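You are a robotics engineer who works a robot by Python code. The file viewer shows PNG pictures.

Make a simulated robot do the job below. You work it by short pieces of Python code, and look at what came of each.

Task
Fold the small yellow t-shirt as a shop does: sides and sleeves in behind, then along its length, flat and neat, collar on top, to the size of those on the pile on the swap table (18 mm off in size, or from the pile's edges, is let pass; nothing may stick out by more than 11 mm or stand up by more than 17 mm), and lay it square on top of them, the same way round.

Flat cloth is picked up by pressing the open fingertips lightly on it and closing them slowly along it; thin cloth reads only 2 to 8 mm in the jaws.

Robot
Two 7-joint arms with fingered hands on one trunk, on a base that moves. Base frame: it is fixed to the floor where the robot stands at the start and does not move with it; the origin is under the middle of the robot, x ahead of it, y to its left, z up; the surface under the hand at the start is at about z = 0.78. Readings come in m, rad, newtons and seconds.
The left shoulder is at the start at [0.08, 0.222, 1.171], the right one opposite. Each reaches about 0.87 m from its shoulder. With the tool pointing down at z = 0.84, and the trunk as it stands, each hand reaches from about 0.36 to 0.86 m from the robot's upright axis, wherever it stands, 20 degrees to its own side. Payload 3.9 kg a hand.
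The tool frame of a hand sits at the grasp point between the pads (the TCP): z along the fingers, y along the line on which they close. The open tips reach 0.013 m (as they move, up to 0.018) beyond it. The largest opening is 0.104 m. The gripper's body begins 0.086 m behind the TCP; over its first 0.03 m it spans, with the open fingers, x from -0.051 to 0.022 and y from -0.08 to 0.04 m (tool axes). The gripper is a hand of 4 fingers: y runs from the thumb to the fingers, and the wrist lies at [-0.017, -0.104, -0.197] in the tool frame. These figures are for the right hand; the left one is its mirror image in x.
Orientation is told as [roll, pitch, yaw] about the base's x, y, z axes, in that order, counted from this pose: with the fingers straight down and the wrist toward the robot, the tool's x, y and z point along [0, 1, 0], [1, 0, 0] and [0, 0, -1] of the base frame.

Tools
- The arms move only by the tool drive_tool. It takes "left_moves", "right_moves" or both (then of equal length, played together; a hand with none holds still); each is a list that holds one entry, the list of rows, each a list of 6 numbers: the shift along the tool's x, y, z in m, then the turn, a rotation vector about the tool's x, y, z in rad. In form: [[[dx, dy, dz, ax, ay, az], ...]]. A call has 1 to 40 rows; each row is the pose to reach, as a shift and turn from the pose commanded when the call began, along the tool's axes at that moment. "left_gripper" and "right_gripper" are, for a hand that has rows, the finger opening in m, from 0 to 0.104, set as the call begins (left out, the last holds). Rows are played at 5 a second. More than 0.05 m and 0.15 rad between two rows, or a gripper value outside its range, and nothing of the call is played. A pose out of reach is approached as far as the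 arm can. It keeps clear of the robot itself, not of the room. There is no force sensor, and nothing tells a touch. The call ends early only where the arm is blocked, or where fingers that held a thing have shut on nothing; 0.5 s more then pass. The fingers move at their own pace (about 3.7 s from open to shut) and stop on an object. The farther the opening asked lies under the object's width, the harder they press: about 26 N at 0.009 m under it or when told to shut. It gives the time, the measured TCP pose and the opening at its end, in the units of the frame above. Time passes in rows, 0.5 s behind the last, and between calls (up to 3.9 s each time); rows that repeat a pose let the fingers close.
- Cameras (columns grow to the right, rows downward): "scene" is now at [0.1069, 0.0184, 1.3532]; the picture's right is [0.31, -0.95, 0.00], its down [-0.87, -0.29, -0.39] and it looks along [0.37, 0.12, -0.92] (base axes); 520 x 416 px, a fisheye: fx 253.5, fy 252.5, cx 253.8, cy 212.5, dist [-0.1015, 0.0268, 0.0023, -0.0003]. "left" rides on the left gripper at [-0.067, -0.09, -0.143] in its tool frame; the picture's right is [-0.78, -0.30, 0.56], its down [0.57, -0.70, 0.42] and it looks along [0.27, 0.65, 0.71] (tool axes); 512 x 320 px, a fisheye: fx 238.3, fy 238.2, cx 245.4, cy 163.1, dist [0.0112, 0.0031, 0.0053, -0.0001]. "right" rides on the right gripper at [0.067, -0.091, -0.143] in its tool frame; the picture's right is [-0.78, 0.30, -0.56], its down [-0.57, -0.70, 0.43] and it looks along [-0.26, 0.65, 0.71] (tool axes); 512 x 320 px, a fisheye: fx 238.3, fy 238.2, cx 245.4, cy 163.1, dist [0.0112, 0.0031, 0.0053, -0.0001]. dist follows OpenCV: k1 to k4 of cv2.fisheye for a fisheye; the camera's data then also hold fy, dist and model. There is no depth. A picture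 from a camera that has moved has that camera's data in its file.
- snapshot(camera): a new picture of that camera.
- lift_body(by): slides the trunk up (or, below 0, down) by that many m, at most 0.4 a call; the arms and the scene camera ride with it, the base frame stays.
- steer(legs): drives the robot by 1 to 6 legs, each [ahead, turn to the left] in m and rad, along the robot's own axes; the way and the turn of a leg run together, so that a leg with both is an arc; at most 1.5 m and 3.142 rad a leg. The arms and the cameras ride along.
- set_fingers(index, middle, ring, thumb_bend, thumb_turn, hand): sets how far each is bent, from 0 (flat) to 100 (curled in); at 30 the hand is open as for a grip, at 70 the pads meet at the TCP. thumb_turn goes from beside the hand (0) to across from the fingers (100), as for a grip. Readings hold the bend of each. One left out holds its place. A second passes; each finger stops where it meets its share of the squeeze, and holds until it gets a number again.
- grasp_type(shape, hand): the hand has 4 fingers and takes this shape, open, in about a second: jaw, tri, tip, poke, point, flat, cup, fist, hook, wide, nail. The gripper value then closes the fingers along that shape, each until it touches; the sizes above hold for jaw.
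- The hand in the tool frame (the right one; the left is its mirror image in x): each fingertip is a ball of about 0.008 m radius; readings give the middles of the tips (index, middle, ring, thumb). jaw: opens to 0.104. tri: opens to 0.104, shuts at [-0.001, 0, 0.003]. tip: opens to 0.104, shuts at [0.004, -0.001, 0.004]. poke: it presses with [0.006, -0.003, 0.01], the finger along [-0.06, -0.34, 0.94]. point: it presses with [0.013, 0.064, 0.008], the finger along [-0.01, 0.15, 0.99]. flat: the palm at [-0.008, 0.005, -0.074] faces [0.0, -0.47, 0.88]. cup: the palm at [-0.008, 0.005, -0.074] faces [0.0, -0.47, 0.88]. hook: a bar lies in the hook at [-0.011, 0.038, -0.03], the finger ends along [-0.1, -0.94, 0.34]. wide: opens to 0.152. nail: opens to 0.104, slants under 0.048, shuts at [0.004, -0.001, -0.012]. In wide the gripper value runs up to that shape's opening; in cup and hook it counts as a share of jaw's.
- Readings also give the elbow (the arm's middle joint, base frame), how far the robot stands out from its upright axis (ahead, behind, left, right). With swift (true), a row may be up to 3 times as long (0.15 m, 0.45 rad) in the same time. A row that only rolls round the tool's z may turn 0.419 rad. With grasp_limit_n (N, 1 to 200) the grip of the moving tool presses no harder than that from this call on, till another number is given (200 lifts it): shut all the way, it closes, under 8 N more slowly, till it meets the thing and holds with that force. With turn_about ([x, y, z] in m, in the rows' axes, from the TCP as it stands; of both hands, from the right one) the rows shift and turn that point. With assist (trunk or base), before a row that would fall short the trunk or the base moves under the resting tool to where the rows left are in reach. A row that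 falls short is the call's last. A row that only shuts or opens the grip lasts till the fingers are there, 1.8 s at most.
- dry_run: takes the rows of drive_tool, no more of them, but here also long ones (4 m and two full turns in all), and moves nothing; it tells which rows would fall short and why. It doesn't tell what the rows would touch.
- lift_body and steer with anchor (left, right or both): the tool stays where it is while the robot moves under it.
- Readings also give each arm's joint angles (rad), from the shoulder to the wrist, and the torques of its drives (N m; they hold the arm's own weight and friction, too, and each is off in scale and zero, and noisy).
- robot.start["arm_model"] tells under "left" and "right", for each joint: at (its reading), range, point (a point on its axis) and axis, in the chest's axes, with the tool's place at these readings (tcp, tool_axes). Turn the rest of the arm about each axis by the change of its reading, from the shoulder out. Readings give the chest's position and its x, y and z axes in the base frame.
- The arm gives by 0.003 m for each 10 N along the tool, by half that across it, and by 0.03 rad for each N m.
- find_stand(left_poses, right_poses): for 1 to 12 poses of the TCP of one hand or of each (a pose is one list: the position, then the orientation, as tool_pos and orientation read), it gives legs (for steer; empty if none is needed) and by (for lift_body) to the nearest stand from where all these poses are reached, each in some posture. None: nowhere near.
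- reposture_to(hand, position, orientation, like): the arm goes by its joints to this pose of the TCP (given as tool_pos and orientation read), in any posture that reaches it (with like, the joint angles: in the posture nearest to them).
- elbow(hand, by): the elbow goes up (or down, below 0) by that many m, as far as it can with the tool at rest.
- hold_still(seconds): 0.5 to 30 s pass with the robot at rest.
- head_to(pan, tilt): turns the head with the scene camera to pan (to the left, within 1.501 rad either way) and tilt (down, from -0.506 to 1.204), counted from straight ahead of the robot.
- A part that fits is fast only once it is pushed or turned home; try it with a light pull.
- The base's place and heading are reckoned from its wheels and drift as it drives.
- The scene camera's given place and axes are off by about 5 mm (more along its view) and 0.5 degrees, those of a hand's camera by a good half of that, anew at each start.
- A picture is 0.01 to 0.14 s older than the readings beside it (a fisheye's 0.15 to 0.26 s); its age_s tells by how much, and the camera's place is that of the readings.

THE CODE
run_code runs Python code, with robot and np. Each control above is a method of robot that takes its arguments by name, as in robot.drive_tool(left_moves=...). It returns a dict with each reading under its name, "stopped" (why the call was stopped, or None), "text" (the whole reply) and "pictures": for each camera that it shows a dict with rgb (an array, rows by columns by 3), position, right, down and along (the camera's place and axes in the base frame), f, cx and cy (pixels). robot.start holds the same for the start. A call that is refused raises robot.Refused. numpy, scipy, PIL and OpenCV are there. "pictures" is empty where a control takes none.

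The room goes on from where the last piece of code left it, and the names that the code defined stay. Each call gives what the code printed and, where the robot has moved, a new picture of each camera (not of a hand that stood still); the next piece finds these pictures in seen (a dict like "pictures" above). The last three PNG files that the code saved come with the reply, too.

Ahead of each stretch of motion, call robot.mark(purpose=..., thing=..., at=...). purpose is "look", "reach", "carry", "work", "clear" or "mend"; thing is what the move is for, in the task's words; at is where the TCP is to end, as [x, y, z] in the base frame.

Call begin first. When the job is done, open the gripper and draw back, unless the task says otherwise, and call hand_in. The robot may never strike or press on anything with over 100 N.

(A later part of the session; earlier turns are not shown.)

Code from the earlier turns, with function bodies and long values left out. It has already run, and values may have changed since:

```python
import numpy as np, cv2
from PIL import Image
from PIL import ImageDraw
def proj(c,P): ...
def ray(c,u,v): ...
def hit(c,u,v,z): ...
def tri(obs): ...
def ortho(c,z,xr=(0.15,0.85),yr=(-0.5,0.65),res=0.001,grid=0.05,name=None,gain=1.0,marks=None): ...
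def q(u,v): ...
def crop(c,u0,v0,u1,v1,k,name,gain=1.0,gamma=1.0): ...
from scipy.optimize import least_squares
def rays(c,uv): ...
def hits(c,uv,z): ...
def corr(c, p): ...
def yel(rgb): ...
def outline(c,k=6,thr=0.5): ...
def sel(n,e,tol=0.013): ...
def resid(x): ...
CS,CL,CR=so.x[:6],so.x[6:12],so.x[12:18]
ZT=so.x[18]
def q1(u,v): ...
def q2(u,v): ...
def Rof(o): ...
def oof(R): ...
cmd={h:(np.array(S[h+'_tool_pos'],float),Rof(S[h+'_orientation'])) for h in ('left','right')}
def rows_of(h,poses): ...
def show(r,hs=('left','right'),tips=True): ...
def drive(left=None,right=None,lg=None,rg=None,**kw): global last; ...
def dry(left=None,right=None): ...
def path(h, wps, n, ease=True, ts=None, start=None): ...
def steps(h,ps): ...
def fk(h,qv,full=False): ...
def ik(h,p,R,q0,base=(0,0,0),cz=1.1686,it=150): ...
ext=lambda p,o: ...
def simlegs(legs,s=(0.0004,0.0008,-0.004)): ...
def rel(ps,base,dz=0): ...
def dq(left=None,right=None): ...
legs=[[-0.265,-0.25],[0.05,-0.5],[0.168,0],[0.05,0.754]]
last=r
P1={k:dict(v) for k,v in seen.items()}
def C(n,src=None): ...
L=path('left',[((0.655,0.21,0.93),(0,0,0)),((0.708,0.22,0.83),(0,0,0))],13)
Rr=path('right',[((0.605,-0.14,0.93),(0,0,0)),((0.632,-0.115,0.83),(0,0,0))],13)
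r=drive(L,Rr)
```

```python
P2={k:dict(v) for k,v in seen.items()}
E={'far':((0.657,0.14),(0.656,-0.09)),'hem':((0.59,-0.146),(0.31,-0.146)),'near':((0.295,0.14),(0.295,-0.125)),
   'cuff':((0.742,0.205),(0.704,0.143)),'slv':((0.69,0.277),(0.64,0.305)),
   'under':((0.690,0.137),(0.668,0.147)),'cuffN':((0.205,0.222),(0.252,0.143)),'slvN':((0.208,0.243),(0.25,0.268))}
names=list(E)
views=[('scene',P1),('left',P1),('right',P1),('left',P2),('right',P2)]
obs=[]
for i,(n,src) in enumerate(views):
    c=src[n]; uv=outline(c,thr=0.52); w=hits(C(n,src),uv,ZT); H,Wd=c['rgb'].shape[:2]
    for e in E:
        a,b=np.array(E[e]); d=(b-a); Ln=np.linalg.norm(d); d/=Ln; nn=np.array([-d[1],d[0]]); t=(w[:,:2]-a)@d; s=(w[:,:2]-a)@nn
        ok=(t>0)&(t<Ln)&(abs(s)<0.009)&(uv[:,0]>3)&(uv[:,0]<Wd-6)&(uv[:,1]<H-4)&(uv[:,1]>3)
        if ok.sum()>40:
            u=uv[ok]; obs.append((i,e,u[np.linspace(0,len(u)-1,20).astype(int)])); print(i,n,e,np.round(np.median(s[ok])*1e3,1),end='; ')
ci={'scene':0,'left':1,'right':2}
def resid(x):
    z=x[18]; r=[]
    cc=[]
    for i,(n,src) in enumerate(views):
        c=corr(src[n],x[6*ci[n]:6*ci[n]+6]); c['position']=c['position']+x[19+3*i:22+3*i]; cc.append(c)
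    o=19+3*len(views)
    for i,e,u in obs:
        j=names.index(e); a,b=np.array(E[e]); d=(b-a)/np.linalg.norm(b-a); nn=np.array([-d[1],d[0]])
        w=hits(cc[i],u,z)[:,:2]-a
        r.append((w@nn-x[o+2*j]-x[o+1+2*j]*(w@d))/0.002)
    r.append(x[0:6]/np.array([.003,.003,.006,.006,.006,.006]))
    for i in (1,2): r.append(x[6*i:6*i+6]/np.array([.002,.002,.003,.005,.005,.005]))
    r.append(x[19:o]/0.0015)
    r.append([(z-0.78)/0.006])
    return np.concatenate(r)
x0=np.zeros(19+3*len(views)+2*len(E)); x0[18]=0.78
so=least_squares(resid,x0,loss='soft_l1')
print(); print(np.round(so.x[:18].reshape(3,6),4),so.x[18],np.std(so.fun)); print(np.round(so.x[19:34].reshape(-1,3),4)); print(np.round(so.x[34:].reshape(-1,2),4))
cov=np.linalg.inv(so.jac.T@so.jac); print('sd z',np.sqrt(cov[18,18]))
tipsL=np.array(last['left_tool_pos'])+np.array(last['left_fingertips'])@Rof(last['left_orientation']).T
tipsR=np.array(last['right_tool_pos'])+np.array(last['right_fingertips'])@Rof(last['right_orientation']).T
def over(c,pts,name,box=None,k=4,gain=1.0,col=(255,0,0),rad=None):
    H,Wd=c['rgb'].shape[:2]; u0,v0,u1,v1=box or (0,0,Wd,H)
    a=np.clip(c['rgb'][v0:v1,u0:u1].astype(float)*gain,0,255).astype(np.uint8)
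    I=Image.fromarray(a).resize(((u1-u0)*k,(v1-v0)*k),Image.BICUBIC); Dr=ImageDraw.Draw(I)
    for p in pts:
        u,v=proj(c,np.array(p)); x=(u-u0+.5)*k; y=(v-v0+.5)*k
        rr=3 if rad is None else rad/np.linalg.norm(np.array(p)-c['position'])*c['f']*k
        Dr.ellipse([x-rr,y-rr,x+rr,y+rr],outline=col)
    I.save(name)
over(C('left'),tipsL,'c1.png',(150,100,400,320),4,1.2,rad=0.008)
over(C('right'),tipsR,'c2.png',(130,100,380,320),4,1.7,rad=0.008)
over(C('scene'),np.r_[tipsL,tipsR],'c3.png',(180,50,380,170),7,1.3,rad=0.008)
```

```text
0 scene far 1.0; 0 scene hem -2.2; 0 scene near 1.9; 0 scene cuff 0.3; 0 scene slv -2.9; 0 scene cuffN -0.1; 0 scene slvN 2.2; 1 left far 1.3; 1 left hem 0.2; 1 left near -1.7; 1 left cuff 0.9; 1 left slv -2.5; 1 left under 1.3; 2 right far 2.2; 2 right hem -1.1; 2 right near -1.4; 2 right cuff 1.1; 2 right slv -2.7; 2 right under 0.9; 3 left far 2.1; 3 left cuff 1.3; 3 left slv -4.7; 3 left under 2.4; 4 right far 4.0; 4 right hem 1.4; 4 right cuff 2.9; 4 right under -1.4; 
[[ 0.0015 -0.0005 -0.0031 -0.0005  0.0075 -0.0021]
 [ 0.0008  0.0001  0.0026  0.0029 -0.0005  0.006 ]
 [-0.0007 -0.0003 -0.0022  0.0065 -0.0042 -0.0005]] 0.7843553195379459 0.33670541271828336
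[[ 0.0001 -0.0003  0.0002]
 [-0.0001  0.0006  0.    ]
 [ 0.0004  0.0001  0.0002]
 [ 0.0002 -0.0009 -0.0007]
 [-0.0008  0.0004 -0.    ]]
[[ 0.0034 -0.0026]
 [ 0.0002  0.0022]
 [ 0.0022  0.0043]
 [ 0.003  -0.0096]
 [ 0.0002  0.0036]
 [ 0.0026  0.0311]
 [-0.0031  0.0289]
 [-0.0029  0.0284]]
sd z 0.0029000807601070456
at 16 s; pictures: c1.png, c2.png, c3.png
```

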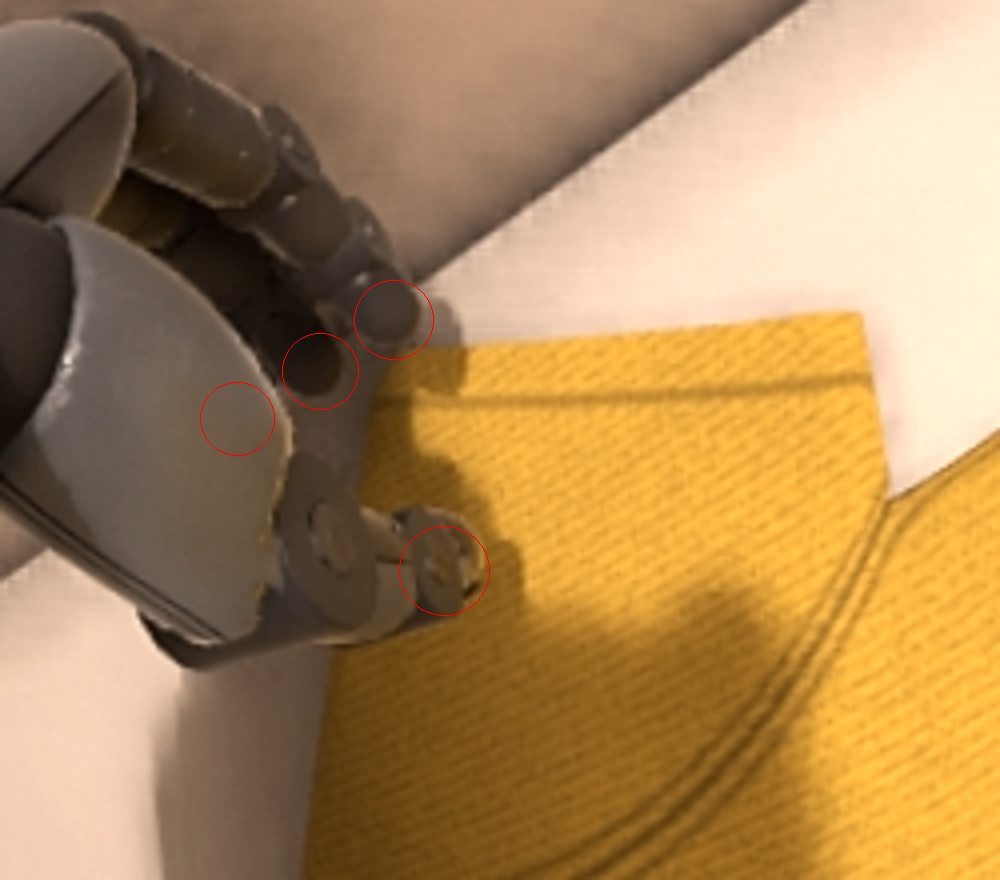

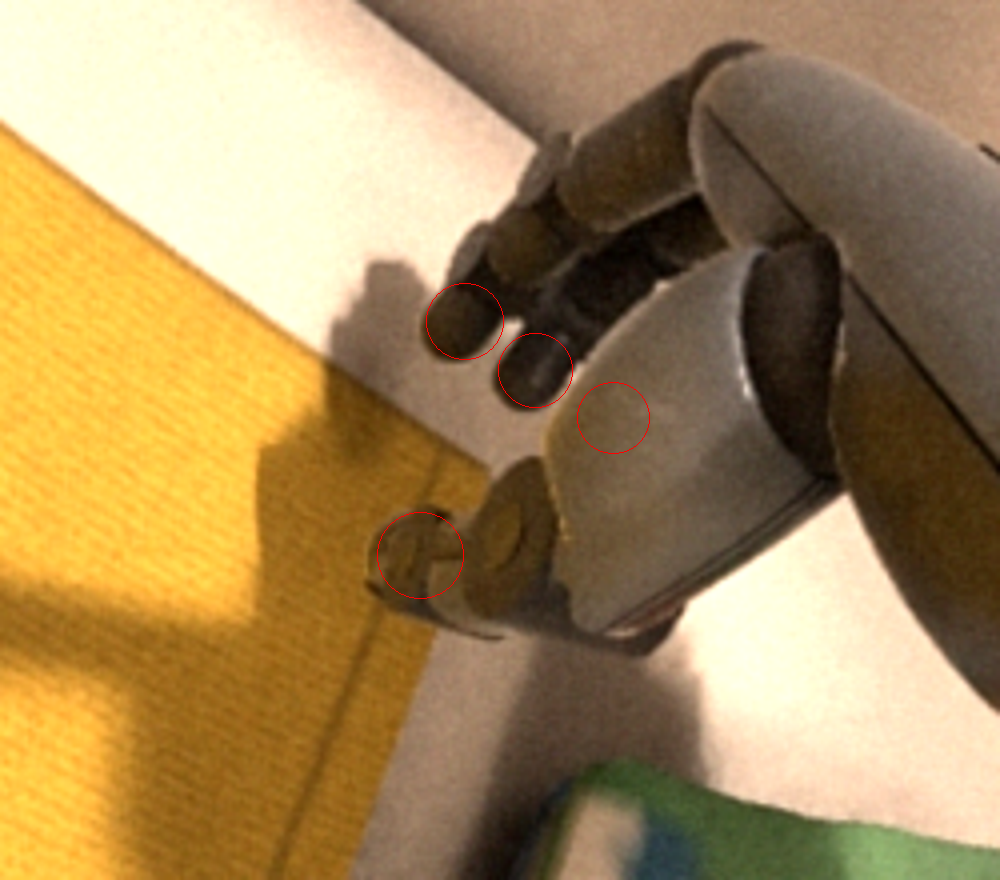

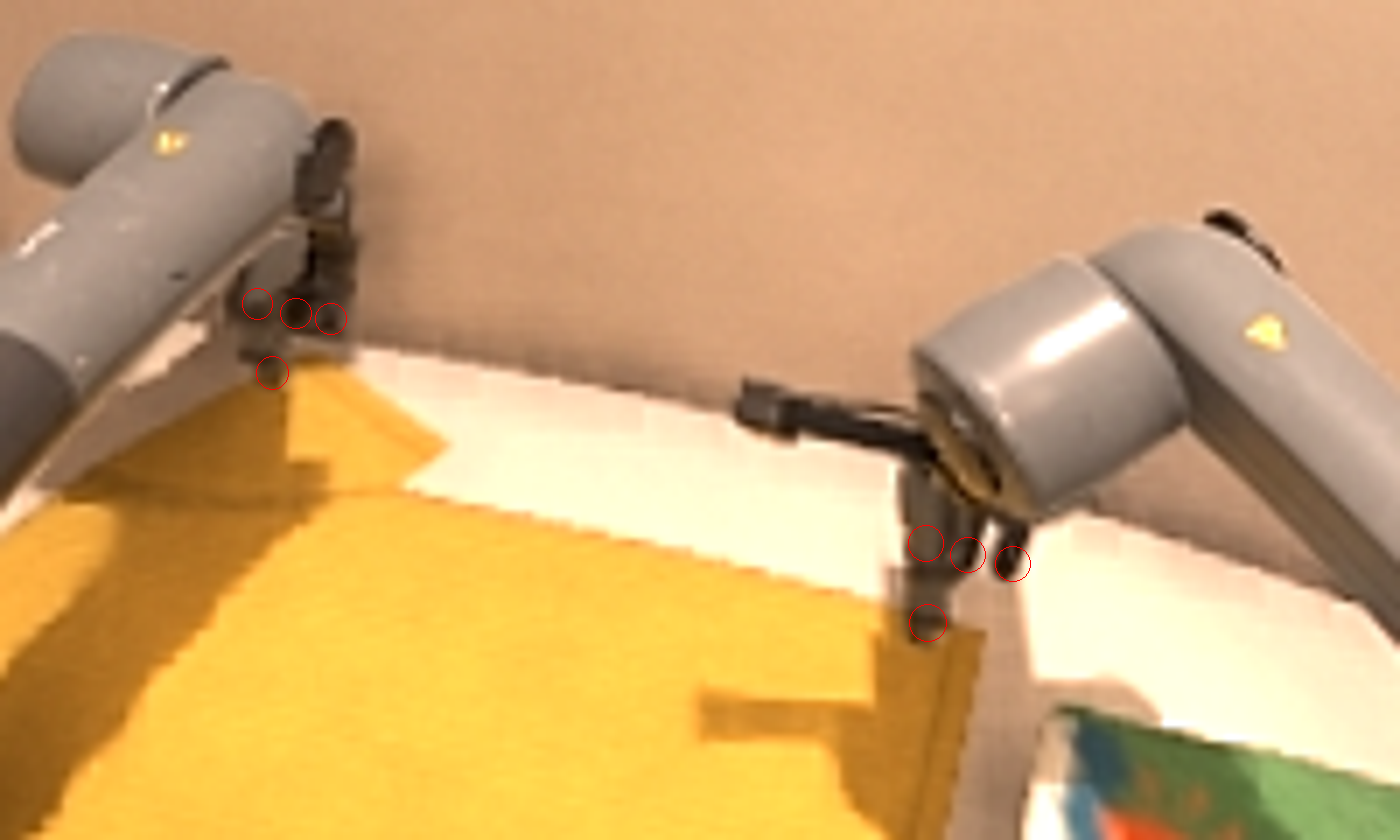

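```python
CS,CL,CR=so.x[:6].copy(),so.x[6:12].copy(),so.x[12:18].copy(); ZT=0.784
L=[ext((x,0.22,z),(0,0,0)) for x,z in ((0.712,0.818),(0.715,0.807),(0.715,0.800),(0.715,0.796),(0.715,0.794))]
Rr=[ext((x,-0.116,z),(0,0,0)) for x,z in ((0.633,0.818),(0.633,0.807),(0.633,0.800),(0.633,0.796),(0.633,0.794))]
r=drive(L,Rr); show(r)
```

```text
t 16.9 stopped None
left [0.7147 0.2194 0.7944] [ 0.  -0.1  0.1] err mm [-0.3 -0.6  0.4] rot [ 0.    -0.002  0.001] open 0.0356 bend [56.0, 56.0, 56.0, 57.0, 100.0]
   tips [[0.7403, 0.21, 0.7903], [0.7408, 0.2299, 0.7902], [0.7404, 0.251, 0.794], [0.6869, 0.2191, 0.7913]]
   tq [22.72, 8.61, 2.77, 5.21, -1.14, 0.89, -0.08] q [0.88, 0.49, -0.431, 0.723, 0.665, -0.852, 0.133]
right [ 0.6336 -0.1163  0.795 ] [0.2 0.1 0. ] err mm [ 0.6 -0.3  1. ] rot [ 0.004  0.002 -0.   ] open 0.0308 bend [57.0, 57.0, 57.0, 58.0, 100.0]
   tips [[0.6588, -0.1073, 0.7909], [0.6591, -0.1269, 0.7906], [0.6581, -0.1475, 0.7939], [0.6078, -0.1163, 0.7909]]
   tq [18.23, 2.63, 6.29, 3.34, 0.46, -0.49, 0.1] q [1.068, 0.398, -0.988, 1.016, -2.534, 1.04, -2.251]
at 17 s; pictures: scene, right, left
```

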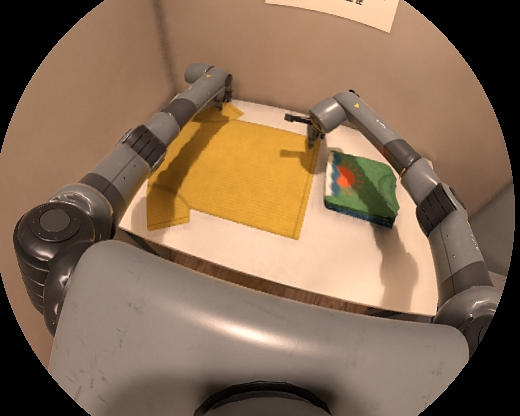

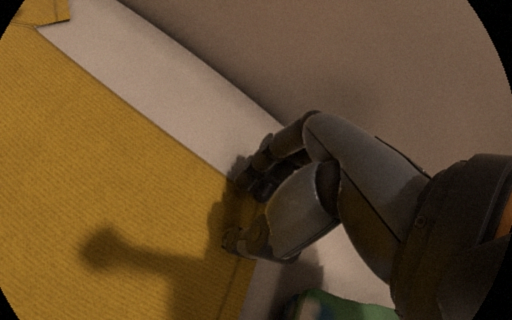

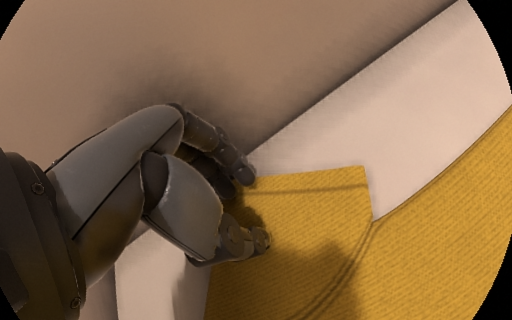

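```python
L=[ext((0.715,0.22,0.791),(0,0,0))]*2
Rr=[ext((0.633,-0.116,0.793),(0,0,0))]*2
r=drive(L,Rr); show(r)
def handcrops(src=None,gl=1.3,gr=2.0):
    src=src or seen
    a=np.clip(src['left']['rgb'][110:320,150:400].astype(float)*gl,0,255).astype(np.uint8)
    b=np.clip(src['right']['rgb'][110:320,110:360].astype(float)*gr,0,255).astype(np.uint8)
    Image.fromarray(np.concatenate([a,b],1)).resize((1500,630),Image.BICUBIC).save('hands.png')
def snap(*names):
    out={}
    for n in names or ('scene','left','right'): out[n]=robot.snapshot(camera=n)['pictures'][n]
    return out
handcrops(snap('left','right'))
```

```text
t 17.6 stopped None
left [0.7147 0.2197 0.7916] [ 0.  -0.2  0.1] err mm [-0.3 -0.3  0.6] rot [ 0.    -0.003  0.001] open 0.0356 bend [56.0, 56.0, 56.0, 57.0, 100.0]
   tips [[0.7403, 0.2103, 0.7875], [0.7408, 0.2302, 0.7874], [0.7404, 0.2513, 0.7912], [0.6869, 0.2194, 0.7885]]
   tq [21.59, 8.27, 2.32, 4.84, -1.01, 0.73, -0.09] q [0.883, 0.485, -0.433, 0.707, 0.667, -0.84, 0.127]
right [ 0.6333 -0.1161  0.794 ] [0.2 0.1 0. ] err mm [ 0.3 -0.1  1. ] rot [ 0.004  0.002 -0.   ] open 0.0344 bend [57.0, 57.0, 57.0, 55.0, 100.0]
   tips [[0.6585, -0.1071, 0.7899], [0.6588, -0.1267, 0.7896], [0.6578, -0.1473, 0.7929], [0.6079, -0.1158, 0.7915]]
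   tq [17.67, 3.05, 5.78, 3.63, 0.41, -0.35, 0.2] q [1.066, 0.394, -0.988, 1.011, -2.534, 1.038, -2.253]
at 18 s; pictures: scene, right, hands.png
```

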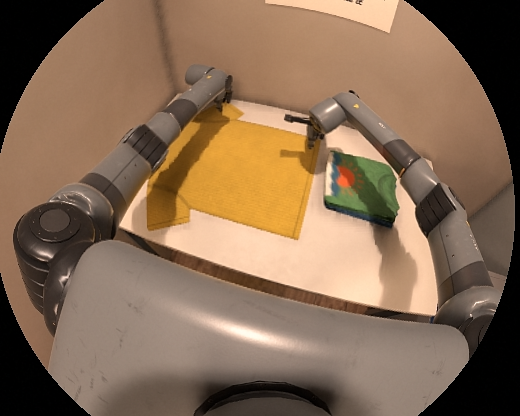

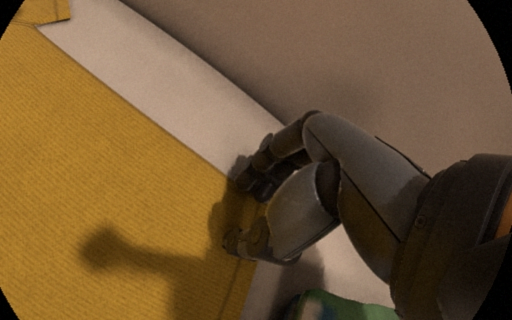

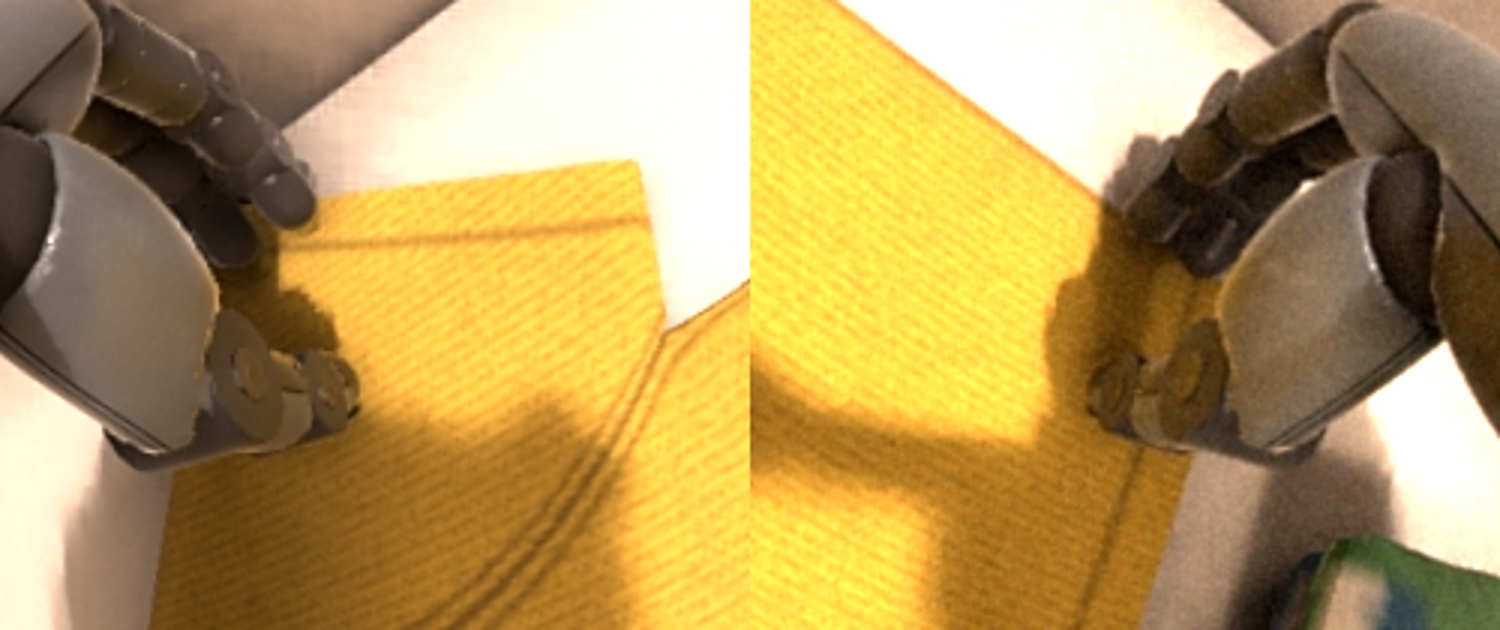

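```python
L=[ext((0.715,0.22,0.7885),(0,0,0))]
Rr=[ext((0.633,-0.116,0.7915),(0,0,0))]
r=drive(L,Rr); show(r)
handcrops(snap('left','right'))
```

```text
t 18.2 stopped None
left [0.7146 0.2196 0.7912] [ 0.  -0.3  0.1] err mm [-0.4 -0.4  2.7] rot [ 0.    -0.005  0.002] open 0.0358 bend [56.0, 56.0, 56.0, 56.0, 100.0]
   tips [[0.7402, 0.2103, 0.7871], [0.7407, 0.2302, 0.787], [0.7402, 0.2513, 0.7908], [0.6868, 0.2192, 0.7881]]
   tq [19.87, 7.65, 2.09, 4.37, -0.87, 0.44, -0.07] q [0.885, 0.483, -0.435, 0.7, 0.668, -0.834, 0.126]
right [ 0.6328 -0.1158  0.7944] [0.2 0.1 0. ] err mm [-0.2  0.2  2.9] rot [ 0.004  0.002 -0.   ] open 0.0334 bend [57.0, 57.0, 57.0, 57.0, 100.0]
   tips [[0.658, -0.1068, 0.7903], [0.6583, -0.1264, 0.79], [0.6573, -0.147, 0.7933], [0.6082, -0.1152, 0.7917]]
   tq [17.53, 3.03, 5.46, 2.98, 0.47, -0.2, 0.11] q [1.066, 0.394, -0.988, 1.009, -2.534, 1.038, -2.253]
at 18 s; pictures: scene, hands.png
```

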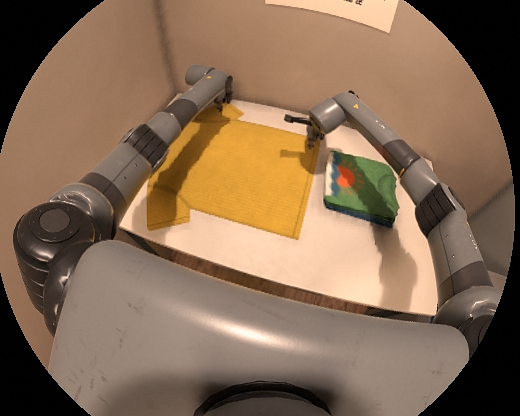

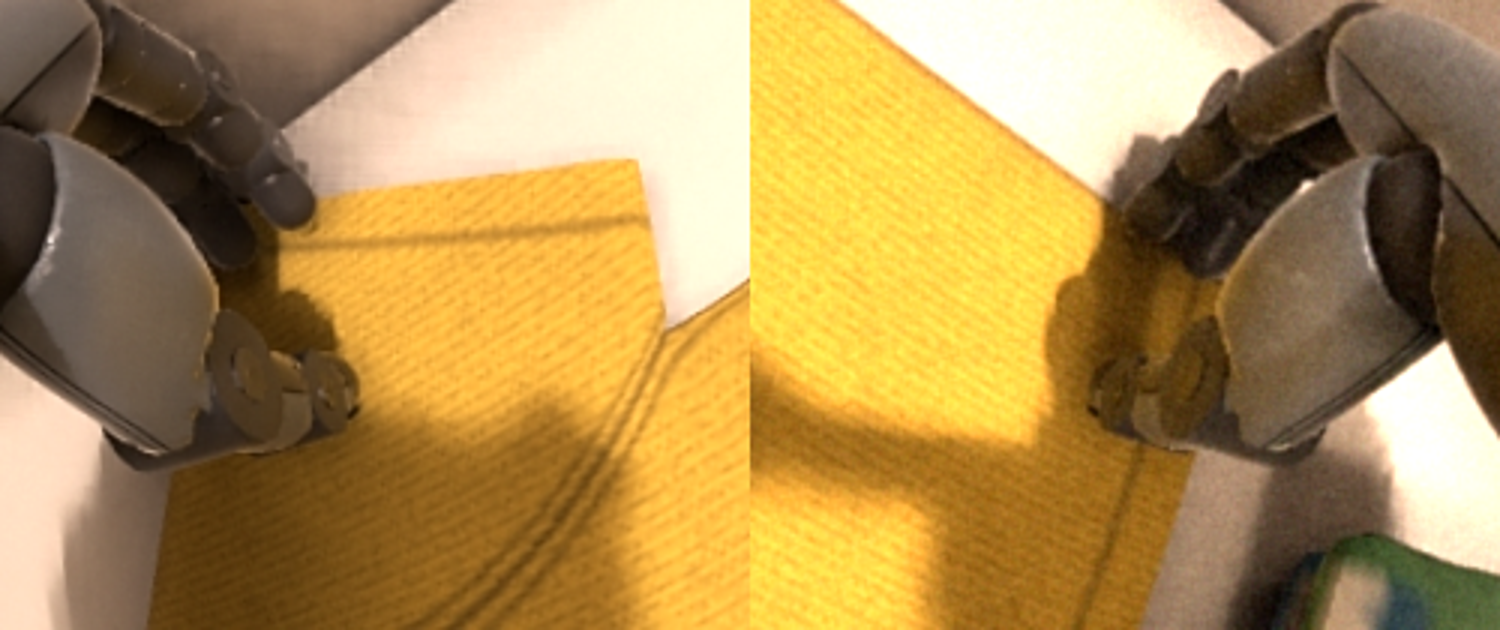

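```python
robot.mark(purpose='work',thing='pinch the far sleeve and far hem corner of the yellow t-shirt',at=[0.697,0.22,0.789])
fr=[0.25,0.5,0.75,1,1,1,1]
L=[ext((0.715-0.018*f,0.22,0.789),(0,0,0)) for f in fr]
Rr=[ext((0.633-0.016*f,-0.116,0.792),(0,0,0)) for f in fr]
r=drive(L,Rr,lg=0.0,rg=0.0,grasp_limit_n=6); show(r)
handcrops(snap('left','right'))
```

```text
t 20.2 stopped None
left [0.6967 0.2188 0.7921] [ 0.  -0.3  0.1] err mm [-0.3 -1.2  3.1] rot [ 0.    -0.005  0.002] open 0.0 bend [70.0, 71.0, 72.0, 70.0, 100.0]
   tips [[0.7004, 0.2115, 0.7875], [0.7, 0.2298, 0.7871], [0.6973, 0.247, 0.7906], [0.6859, 0.2193, 0.7885]]
   tq [18.29, 8.39, 2.45, 3.81, -0.98, 0.16, -0.06] q [0.773, 0.525, -0.407, 0.897, 0.62, -0.899, 0.188]
right [ 0.6166 -0.1154  0.7951] [ 0.2 -0.1  0. ] err mm [-0.4  0.6  3.1] rot [ 0.004 -0.002  0.   ] open 0.0 bend [69.0, 70.0, 72.0, 70.0, 100.0]
   tips [[0.6209, -0.109, 0.7902], [0.6219, -0.1265, 0.7904], [0.6154, -0.1446, 0.7954], [0.6053, -0.116, 0.7911]]
   tq [15.87, 3.16, 5.6, 2.81, 0.39, 0.03, 0.08] q [1.045, 0.433, -1.005, 1.11, -2.548, 1.073, -2.201]
at 20 s; pictures: scene, right, left, hands.png
```

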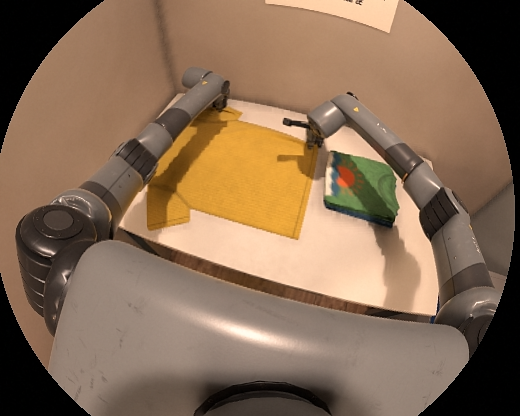

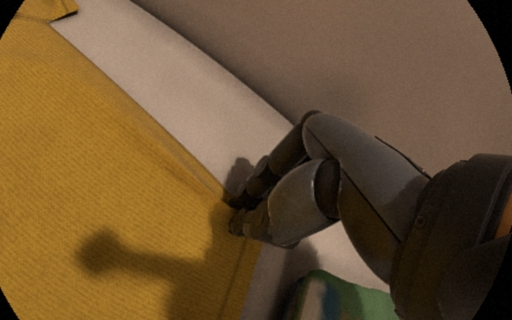

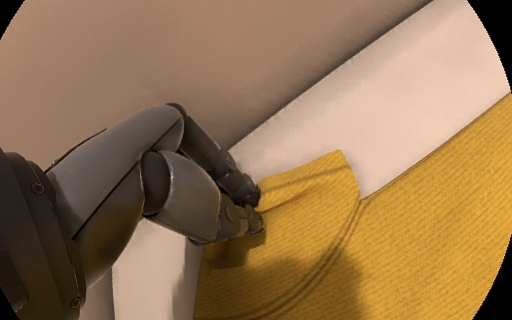

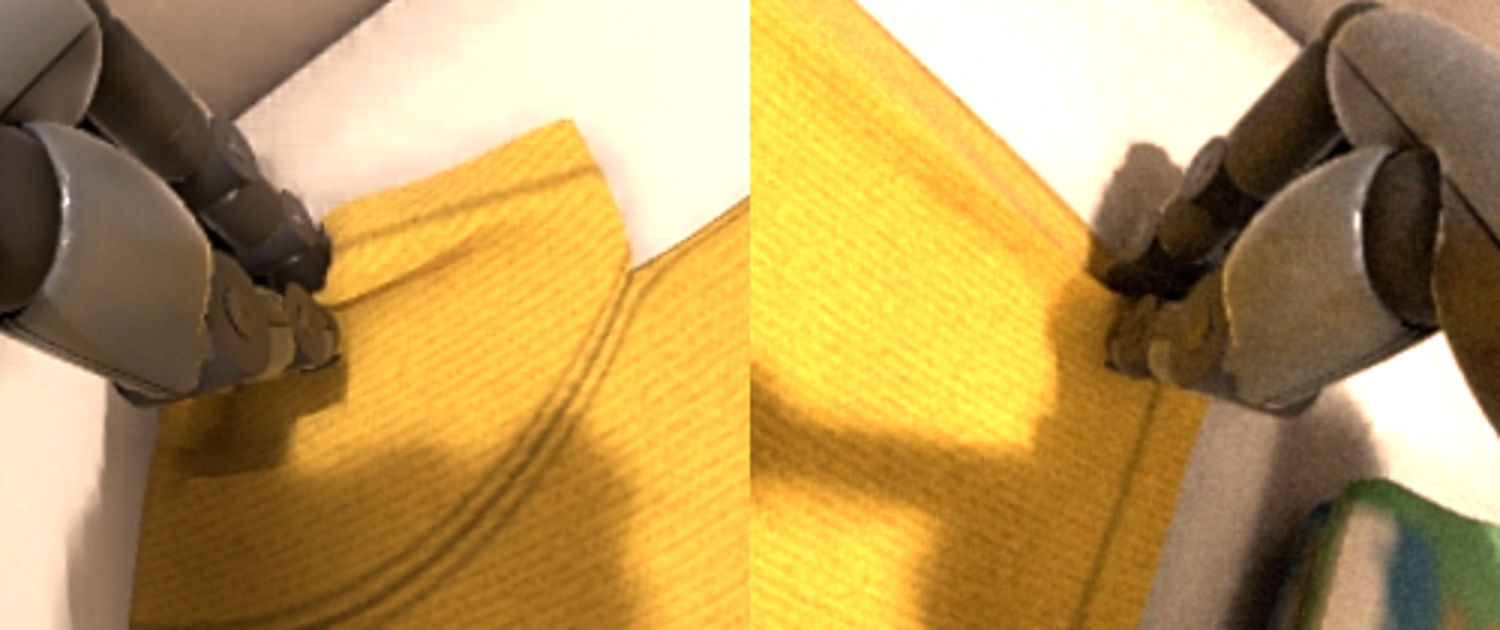

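```python
sn=snap()
crop(sn['left'],190,140,370,270,7,'c1.png',1.2,0.8)
crop(sn['right'],150,120,330,270,7,'c2.png',1.9,0.8)
ortho(C('scene',sn),ZT,name='o_s.png',xr=(0.15,0.80),yr=(-0.3,0.45),res=0.0006);
```

```text
at 20 s; pictures: c1.png, c2.png, o_s.png
```

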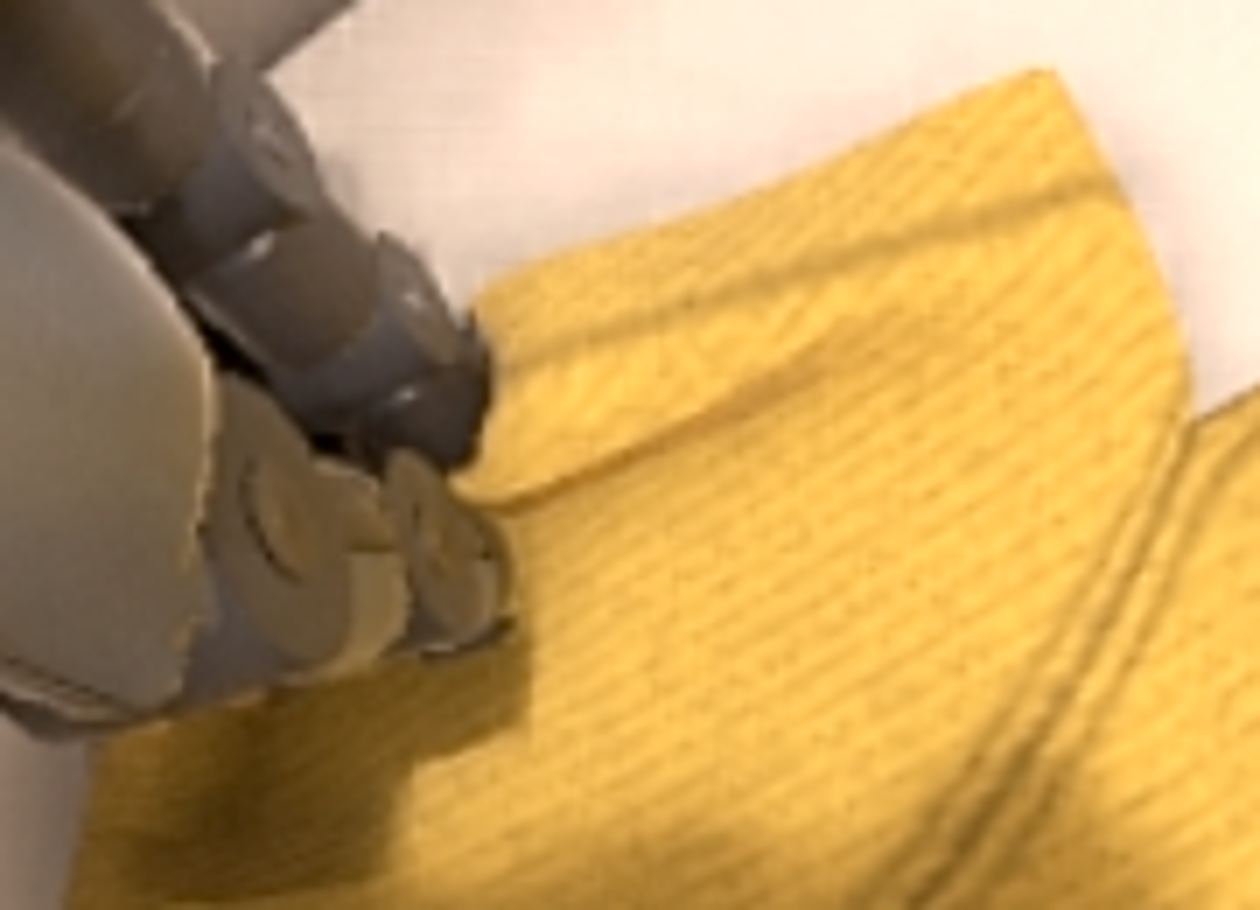

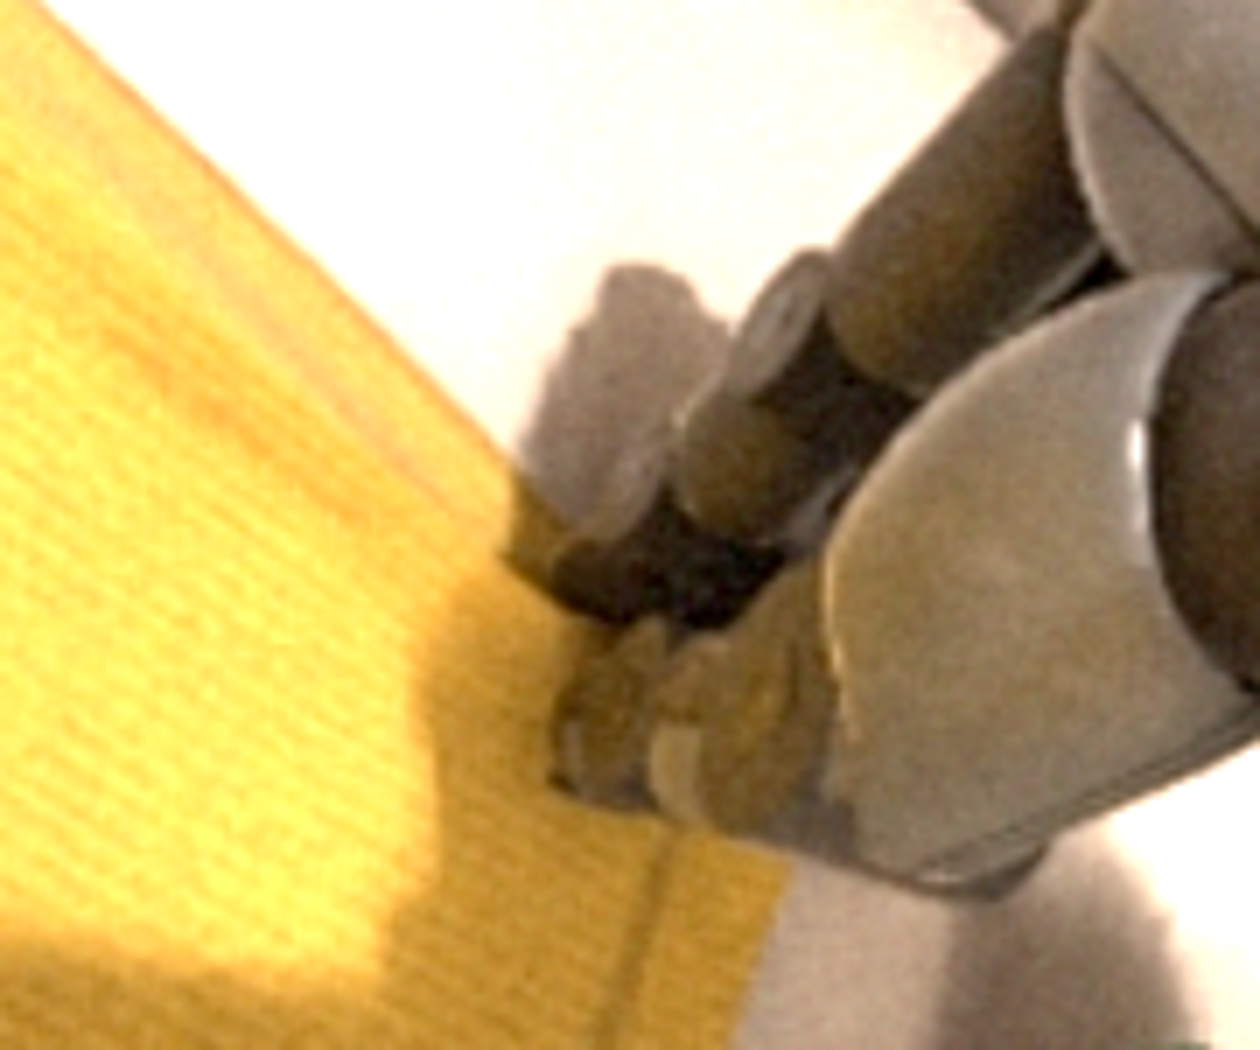

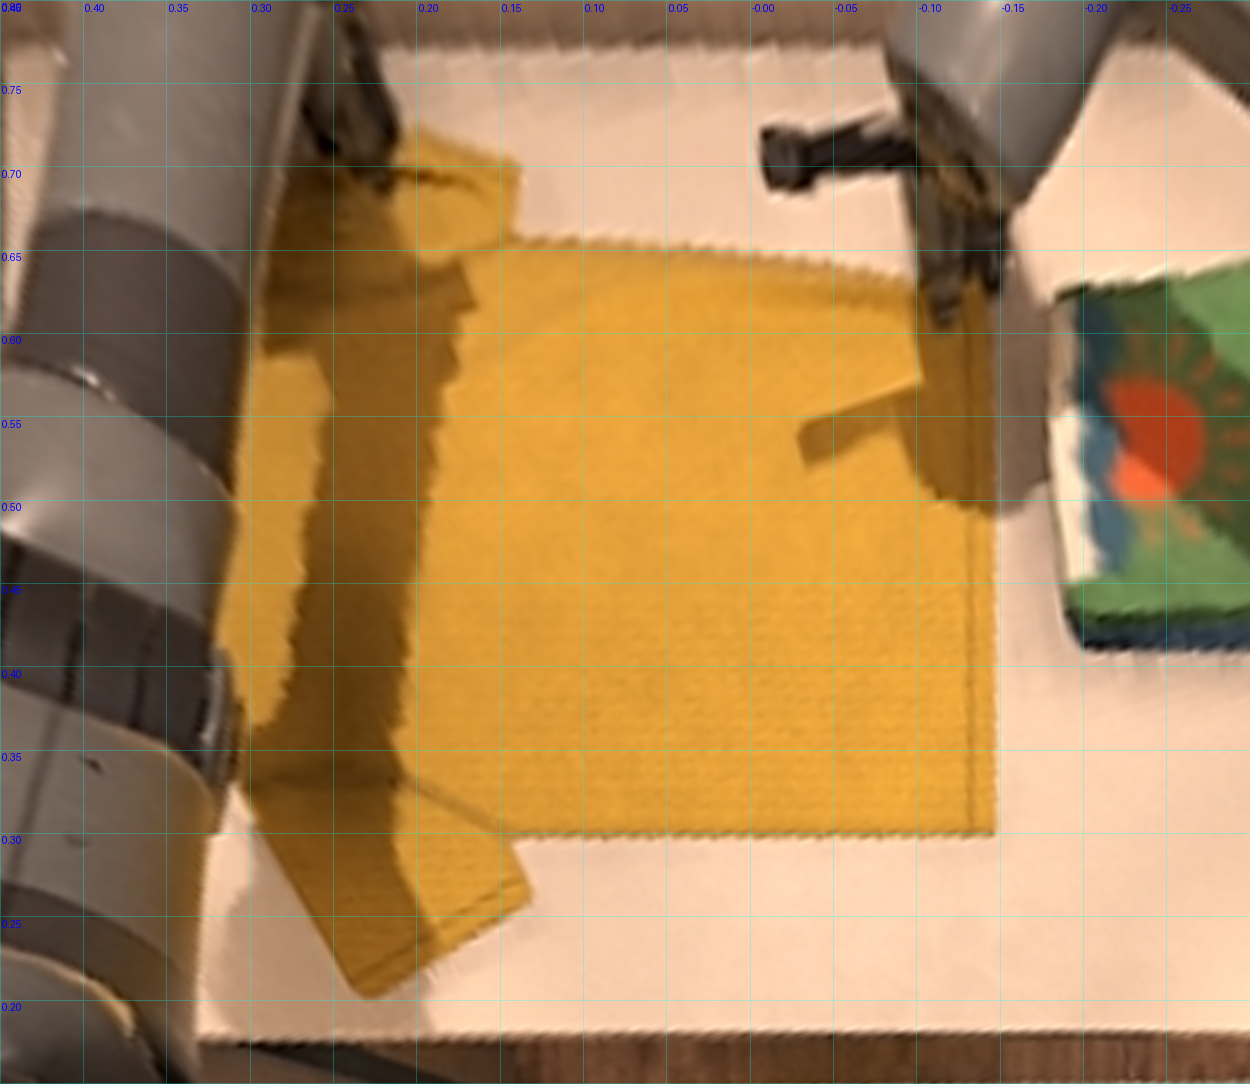

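```python
robot.mark(purpose='work',thing='fold the far side and sleeve of the yellow t-shirt in',at=[0.46,0.22,0.81])
L=path('left',[((0.692,0.22,0.812),(0,-1,0)),((0.665,0.22,0.855),(0,-7,0))],6)
Rr=path('right',[((0.615,-0.116,0.803),(0,-1,0)),((0.605,-0.116,0.820),(0,-7,0))],6)
r=drive(L,Rr,lg=0.0,rg=0.0,grasp_limit_n=15); show(r)
sn=snap()
handcrops(sn)
crop(sn['scene'],130,50,410,250,5,'c1.png',1.1)
```

```text
t 22.0 stopped None
left [0.6649 0.22   0.8546] [-0.1 -6.8 -0.3] err mm [-0.1  0.  -0.4] rot [-0.002  0.004 -0.005] open 0.0 bend [70.0, 71.0, 72.0, 70.0, 100.0]
   tips [[0.6687, 0.2131, 0.851], [0.6673, 0.2311, 0.8504], [0.6652, 0.2494, 0.8534], [0.6544, 0.2205, 0.8498]]
   tq [18.52, 9.74, 4.94, 5.43, -1.33, 0.88, -0.08] q [0.555, 0.634, -0.302, 1.361, 0.538, -1.005, 0.304]
right [ 0.6049 -0.1163  0.8194] [ 0.  -6.8 -0.1] err mm [-0.1 -0.3 -0.6] rot [ 0.     0.003 -0.002] open 0.0 bend [68.0, 70.0, 72.0, 70.0, 100.0]
   tips [[0.6092, -0.1092, 0.8161], [0.6107, -0.1274, 0.8154], [0.6036, -0.1455, 0.8197], [0.5942, -0.1169, 0.8141]]
   tq [18.44, 3.4, 8.25, 2.98, 0.24, -0.35, 0.1] q [1.044, 0.527, -1.054, 1.332, -2.655, 1.121, -2.037]
at 22 s; pictures: scene, right, left, hands.png, c1.png
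```

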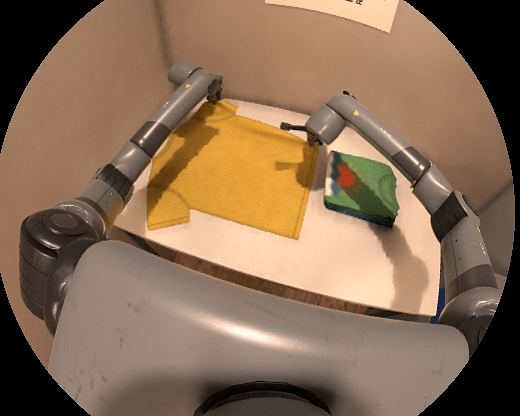

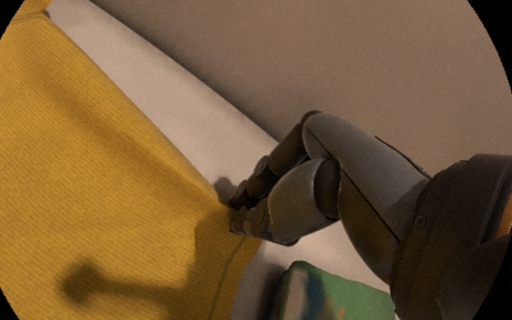

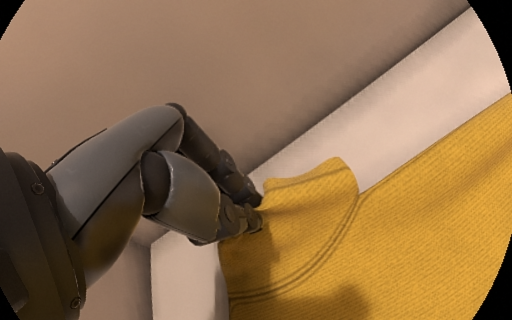

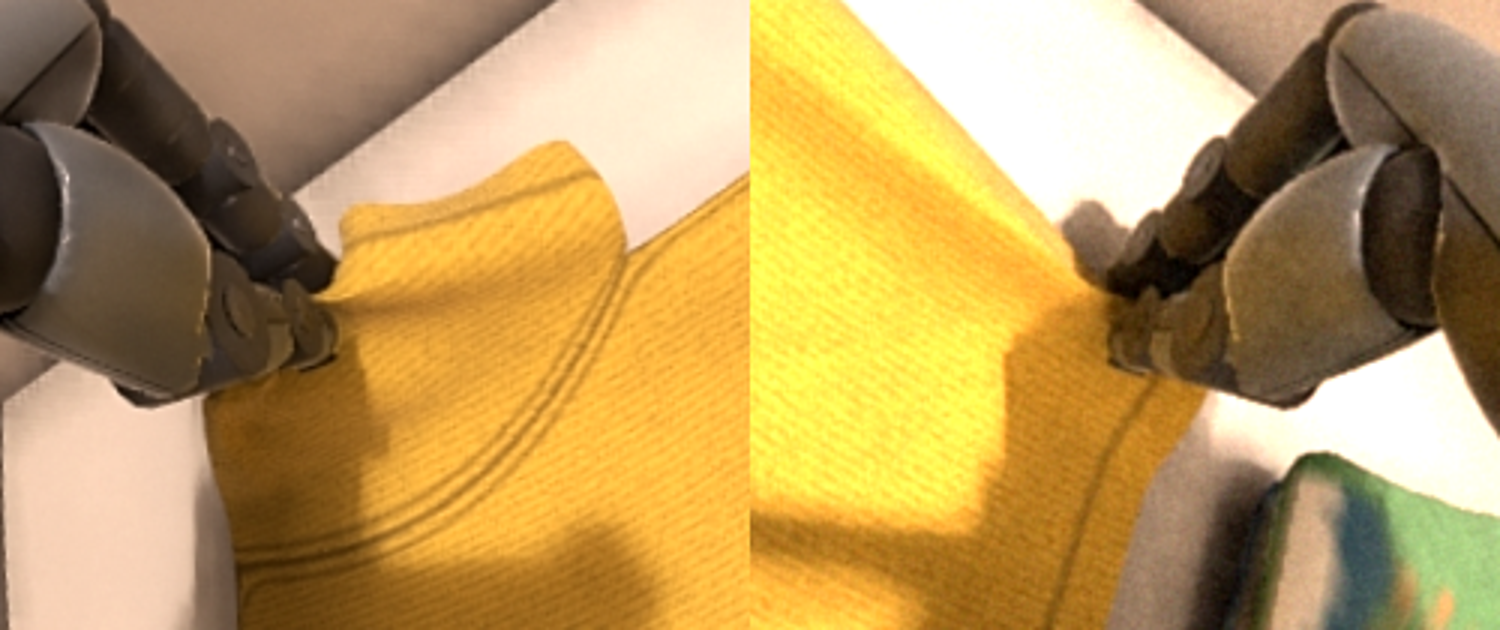

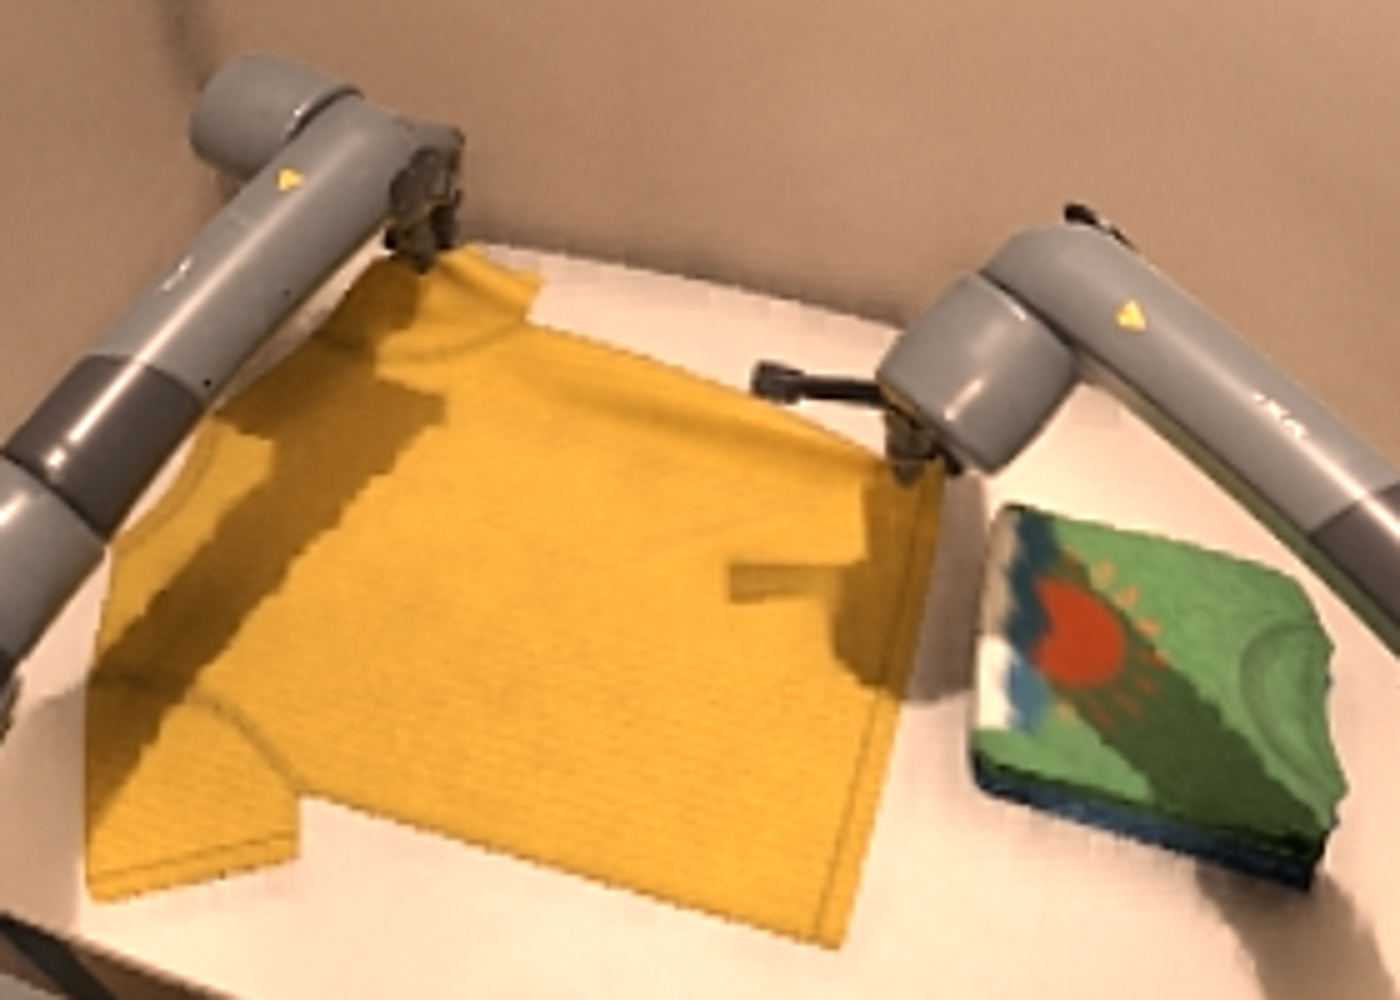

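```python
ts=[0.2,0.4,0.6,0.8,1.0]
L=path('left',[((0.622,0.221,0.889),(0,-13,0)),((0.578,0.222,0.899),(0,-18,0)),((0.53,0.222,0.887),(0,-24,0)),((0.492,0.222,0.858),(0,-29,0)),((0.466,0.222,0.826),(0,-33,0))],16,ts=ts)
Rr=path('right',[((0.593,-0.117,0.834),(0,-13,0)),((0.578,-0.118,0.841),(0,-18,0)),((0.561,-0.118,0.838),(0,-24,0)),((0.548,-0.118,0.830),(0,-29,0)),((0.539,-0.118,0.820),(0,-33,0))],16,ts=ts)
print(steps('left',L),steps('right',Rr),dq(L,Rr))
r=drive(L,Rr); show(r); print(r['left_elbow'],r['right_elbow'])
sn=snap()
crop(sn['scene'],130,50,410,250,5,'c1.png',1.1)
crop(sn['left'],150,0,512,320,4,'c2.png',1.0)
crop(sn['right'],0,0,362,320,4,'c3.png',1.5)
```

```text
(np.float64(0.0215), 0.045) (np.float64(0.0075), 0.045) every row is in reach
t 25.9 stopped None
left [0.4653 0.2221 0.8259] [  0.1 -32.9  -0.2] err mm [-0.7  0.1 -0.1] rot [ 0.002  0.002 -0.002] open 0.0 bend [70.0, 71.0, 72.0, 70.0, 100.0]
   tips [[0.4703, 0.2152, 0.8244], [0.4692, 0.2332, 0.8232], [0.466, 0.2515, 0.825], [0.458, 0.2226, 0.817]]
   tq [5.02, 6.79, 3.75, 6.74, -1.22, 0.97, -0.05] q [-0.386, 0.476, -0.077, 2.073, 0.065, -0.431, 0.389]
right [ 0.5386 -0.1177  0.8198] [ -0.1 -32.9  -0.1] err mm [-0.4  0.3 -0.2] rot [-0.002  0.002 -0.003] open 0.0 bend [69.0, 70.0, 72.0, 70.0, 100.0]
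   tips [[0.5432, -0.1113, 0.8184], [0.5456, -0.1288, 0.8187], [0.5373, -0.1469, 0.8195], [0.5328, -0.1189, 0.8108]]
   tq [16.51, 5.4, 5.49, -1.5, -0.43, 0.64, 0.07] q [1.656, 0.424, -2.032, 1.705, -2.848, 1.33, -0.846]
[-0.0771, 0.2251, 0.922] [0.3291, -0.3422, 1.2051]
at 26 s; pictures: scene, right, left, c1.png, c2.png, c3.png
```

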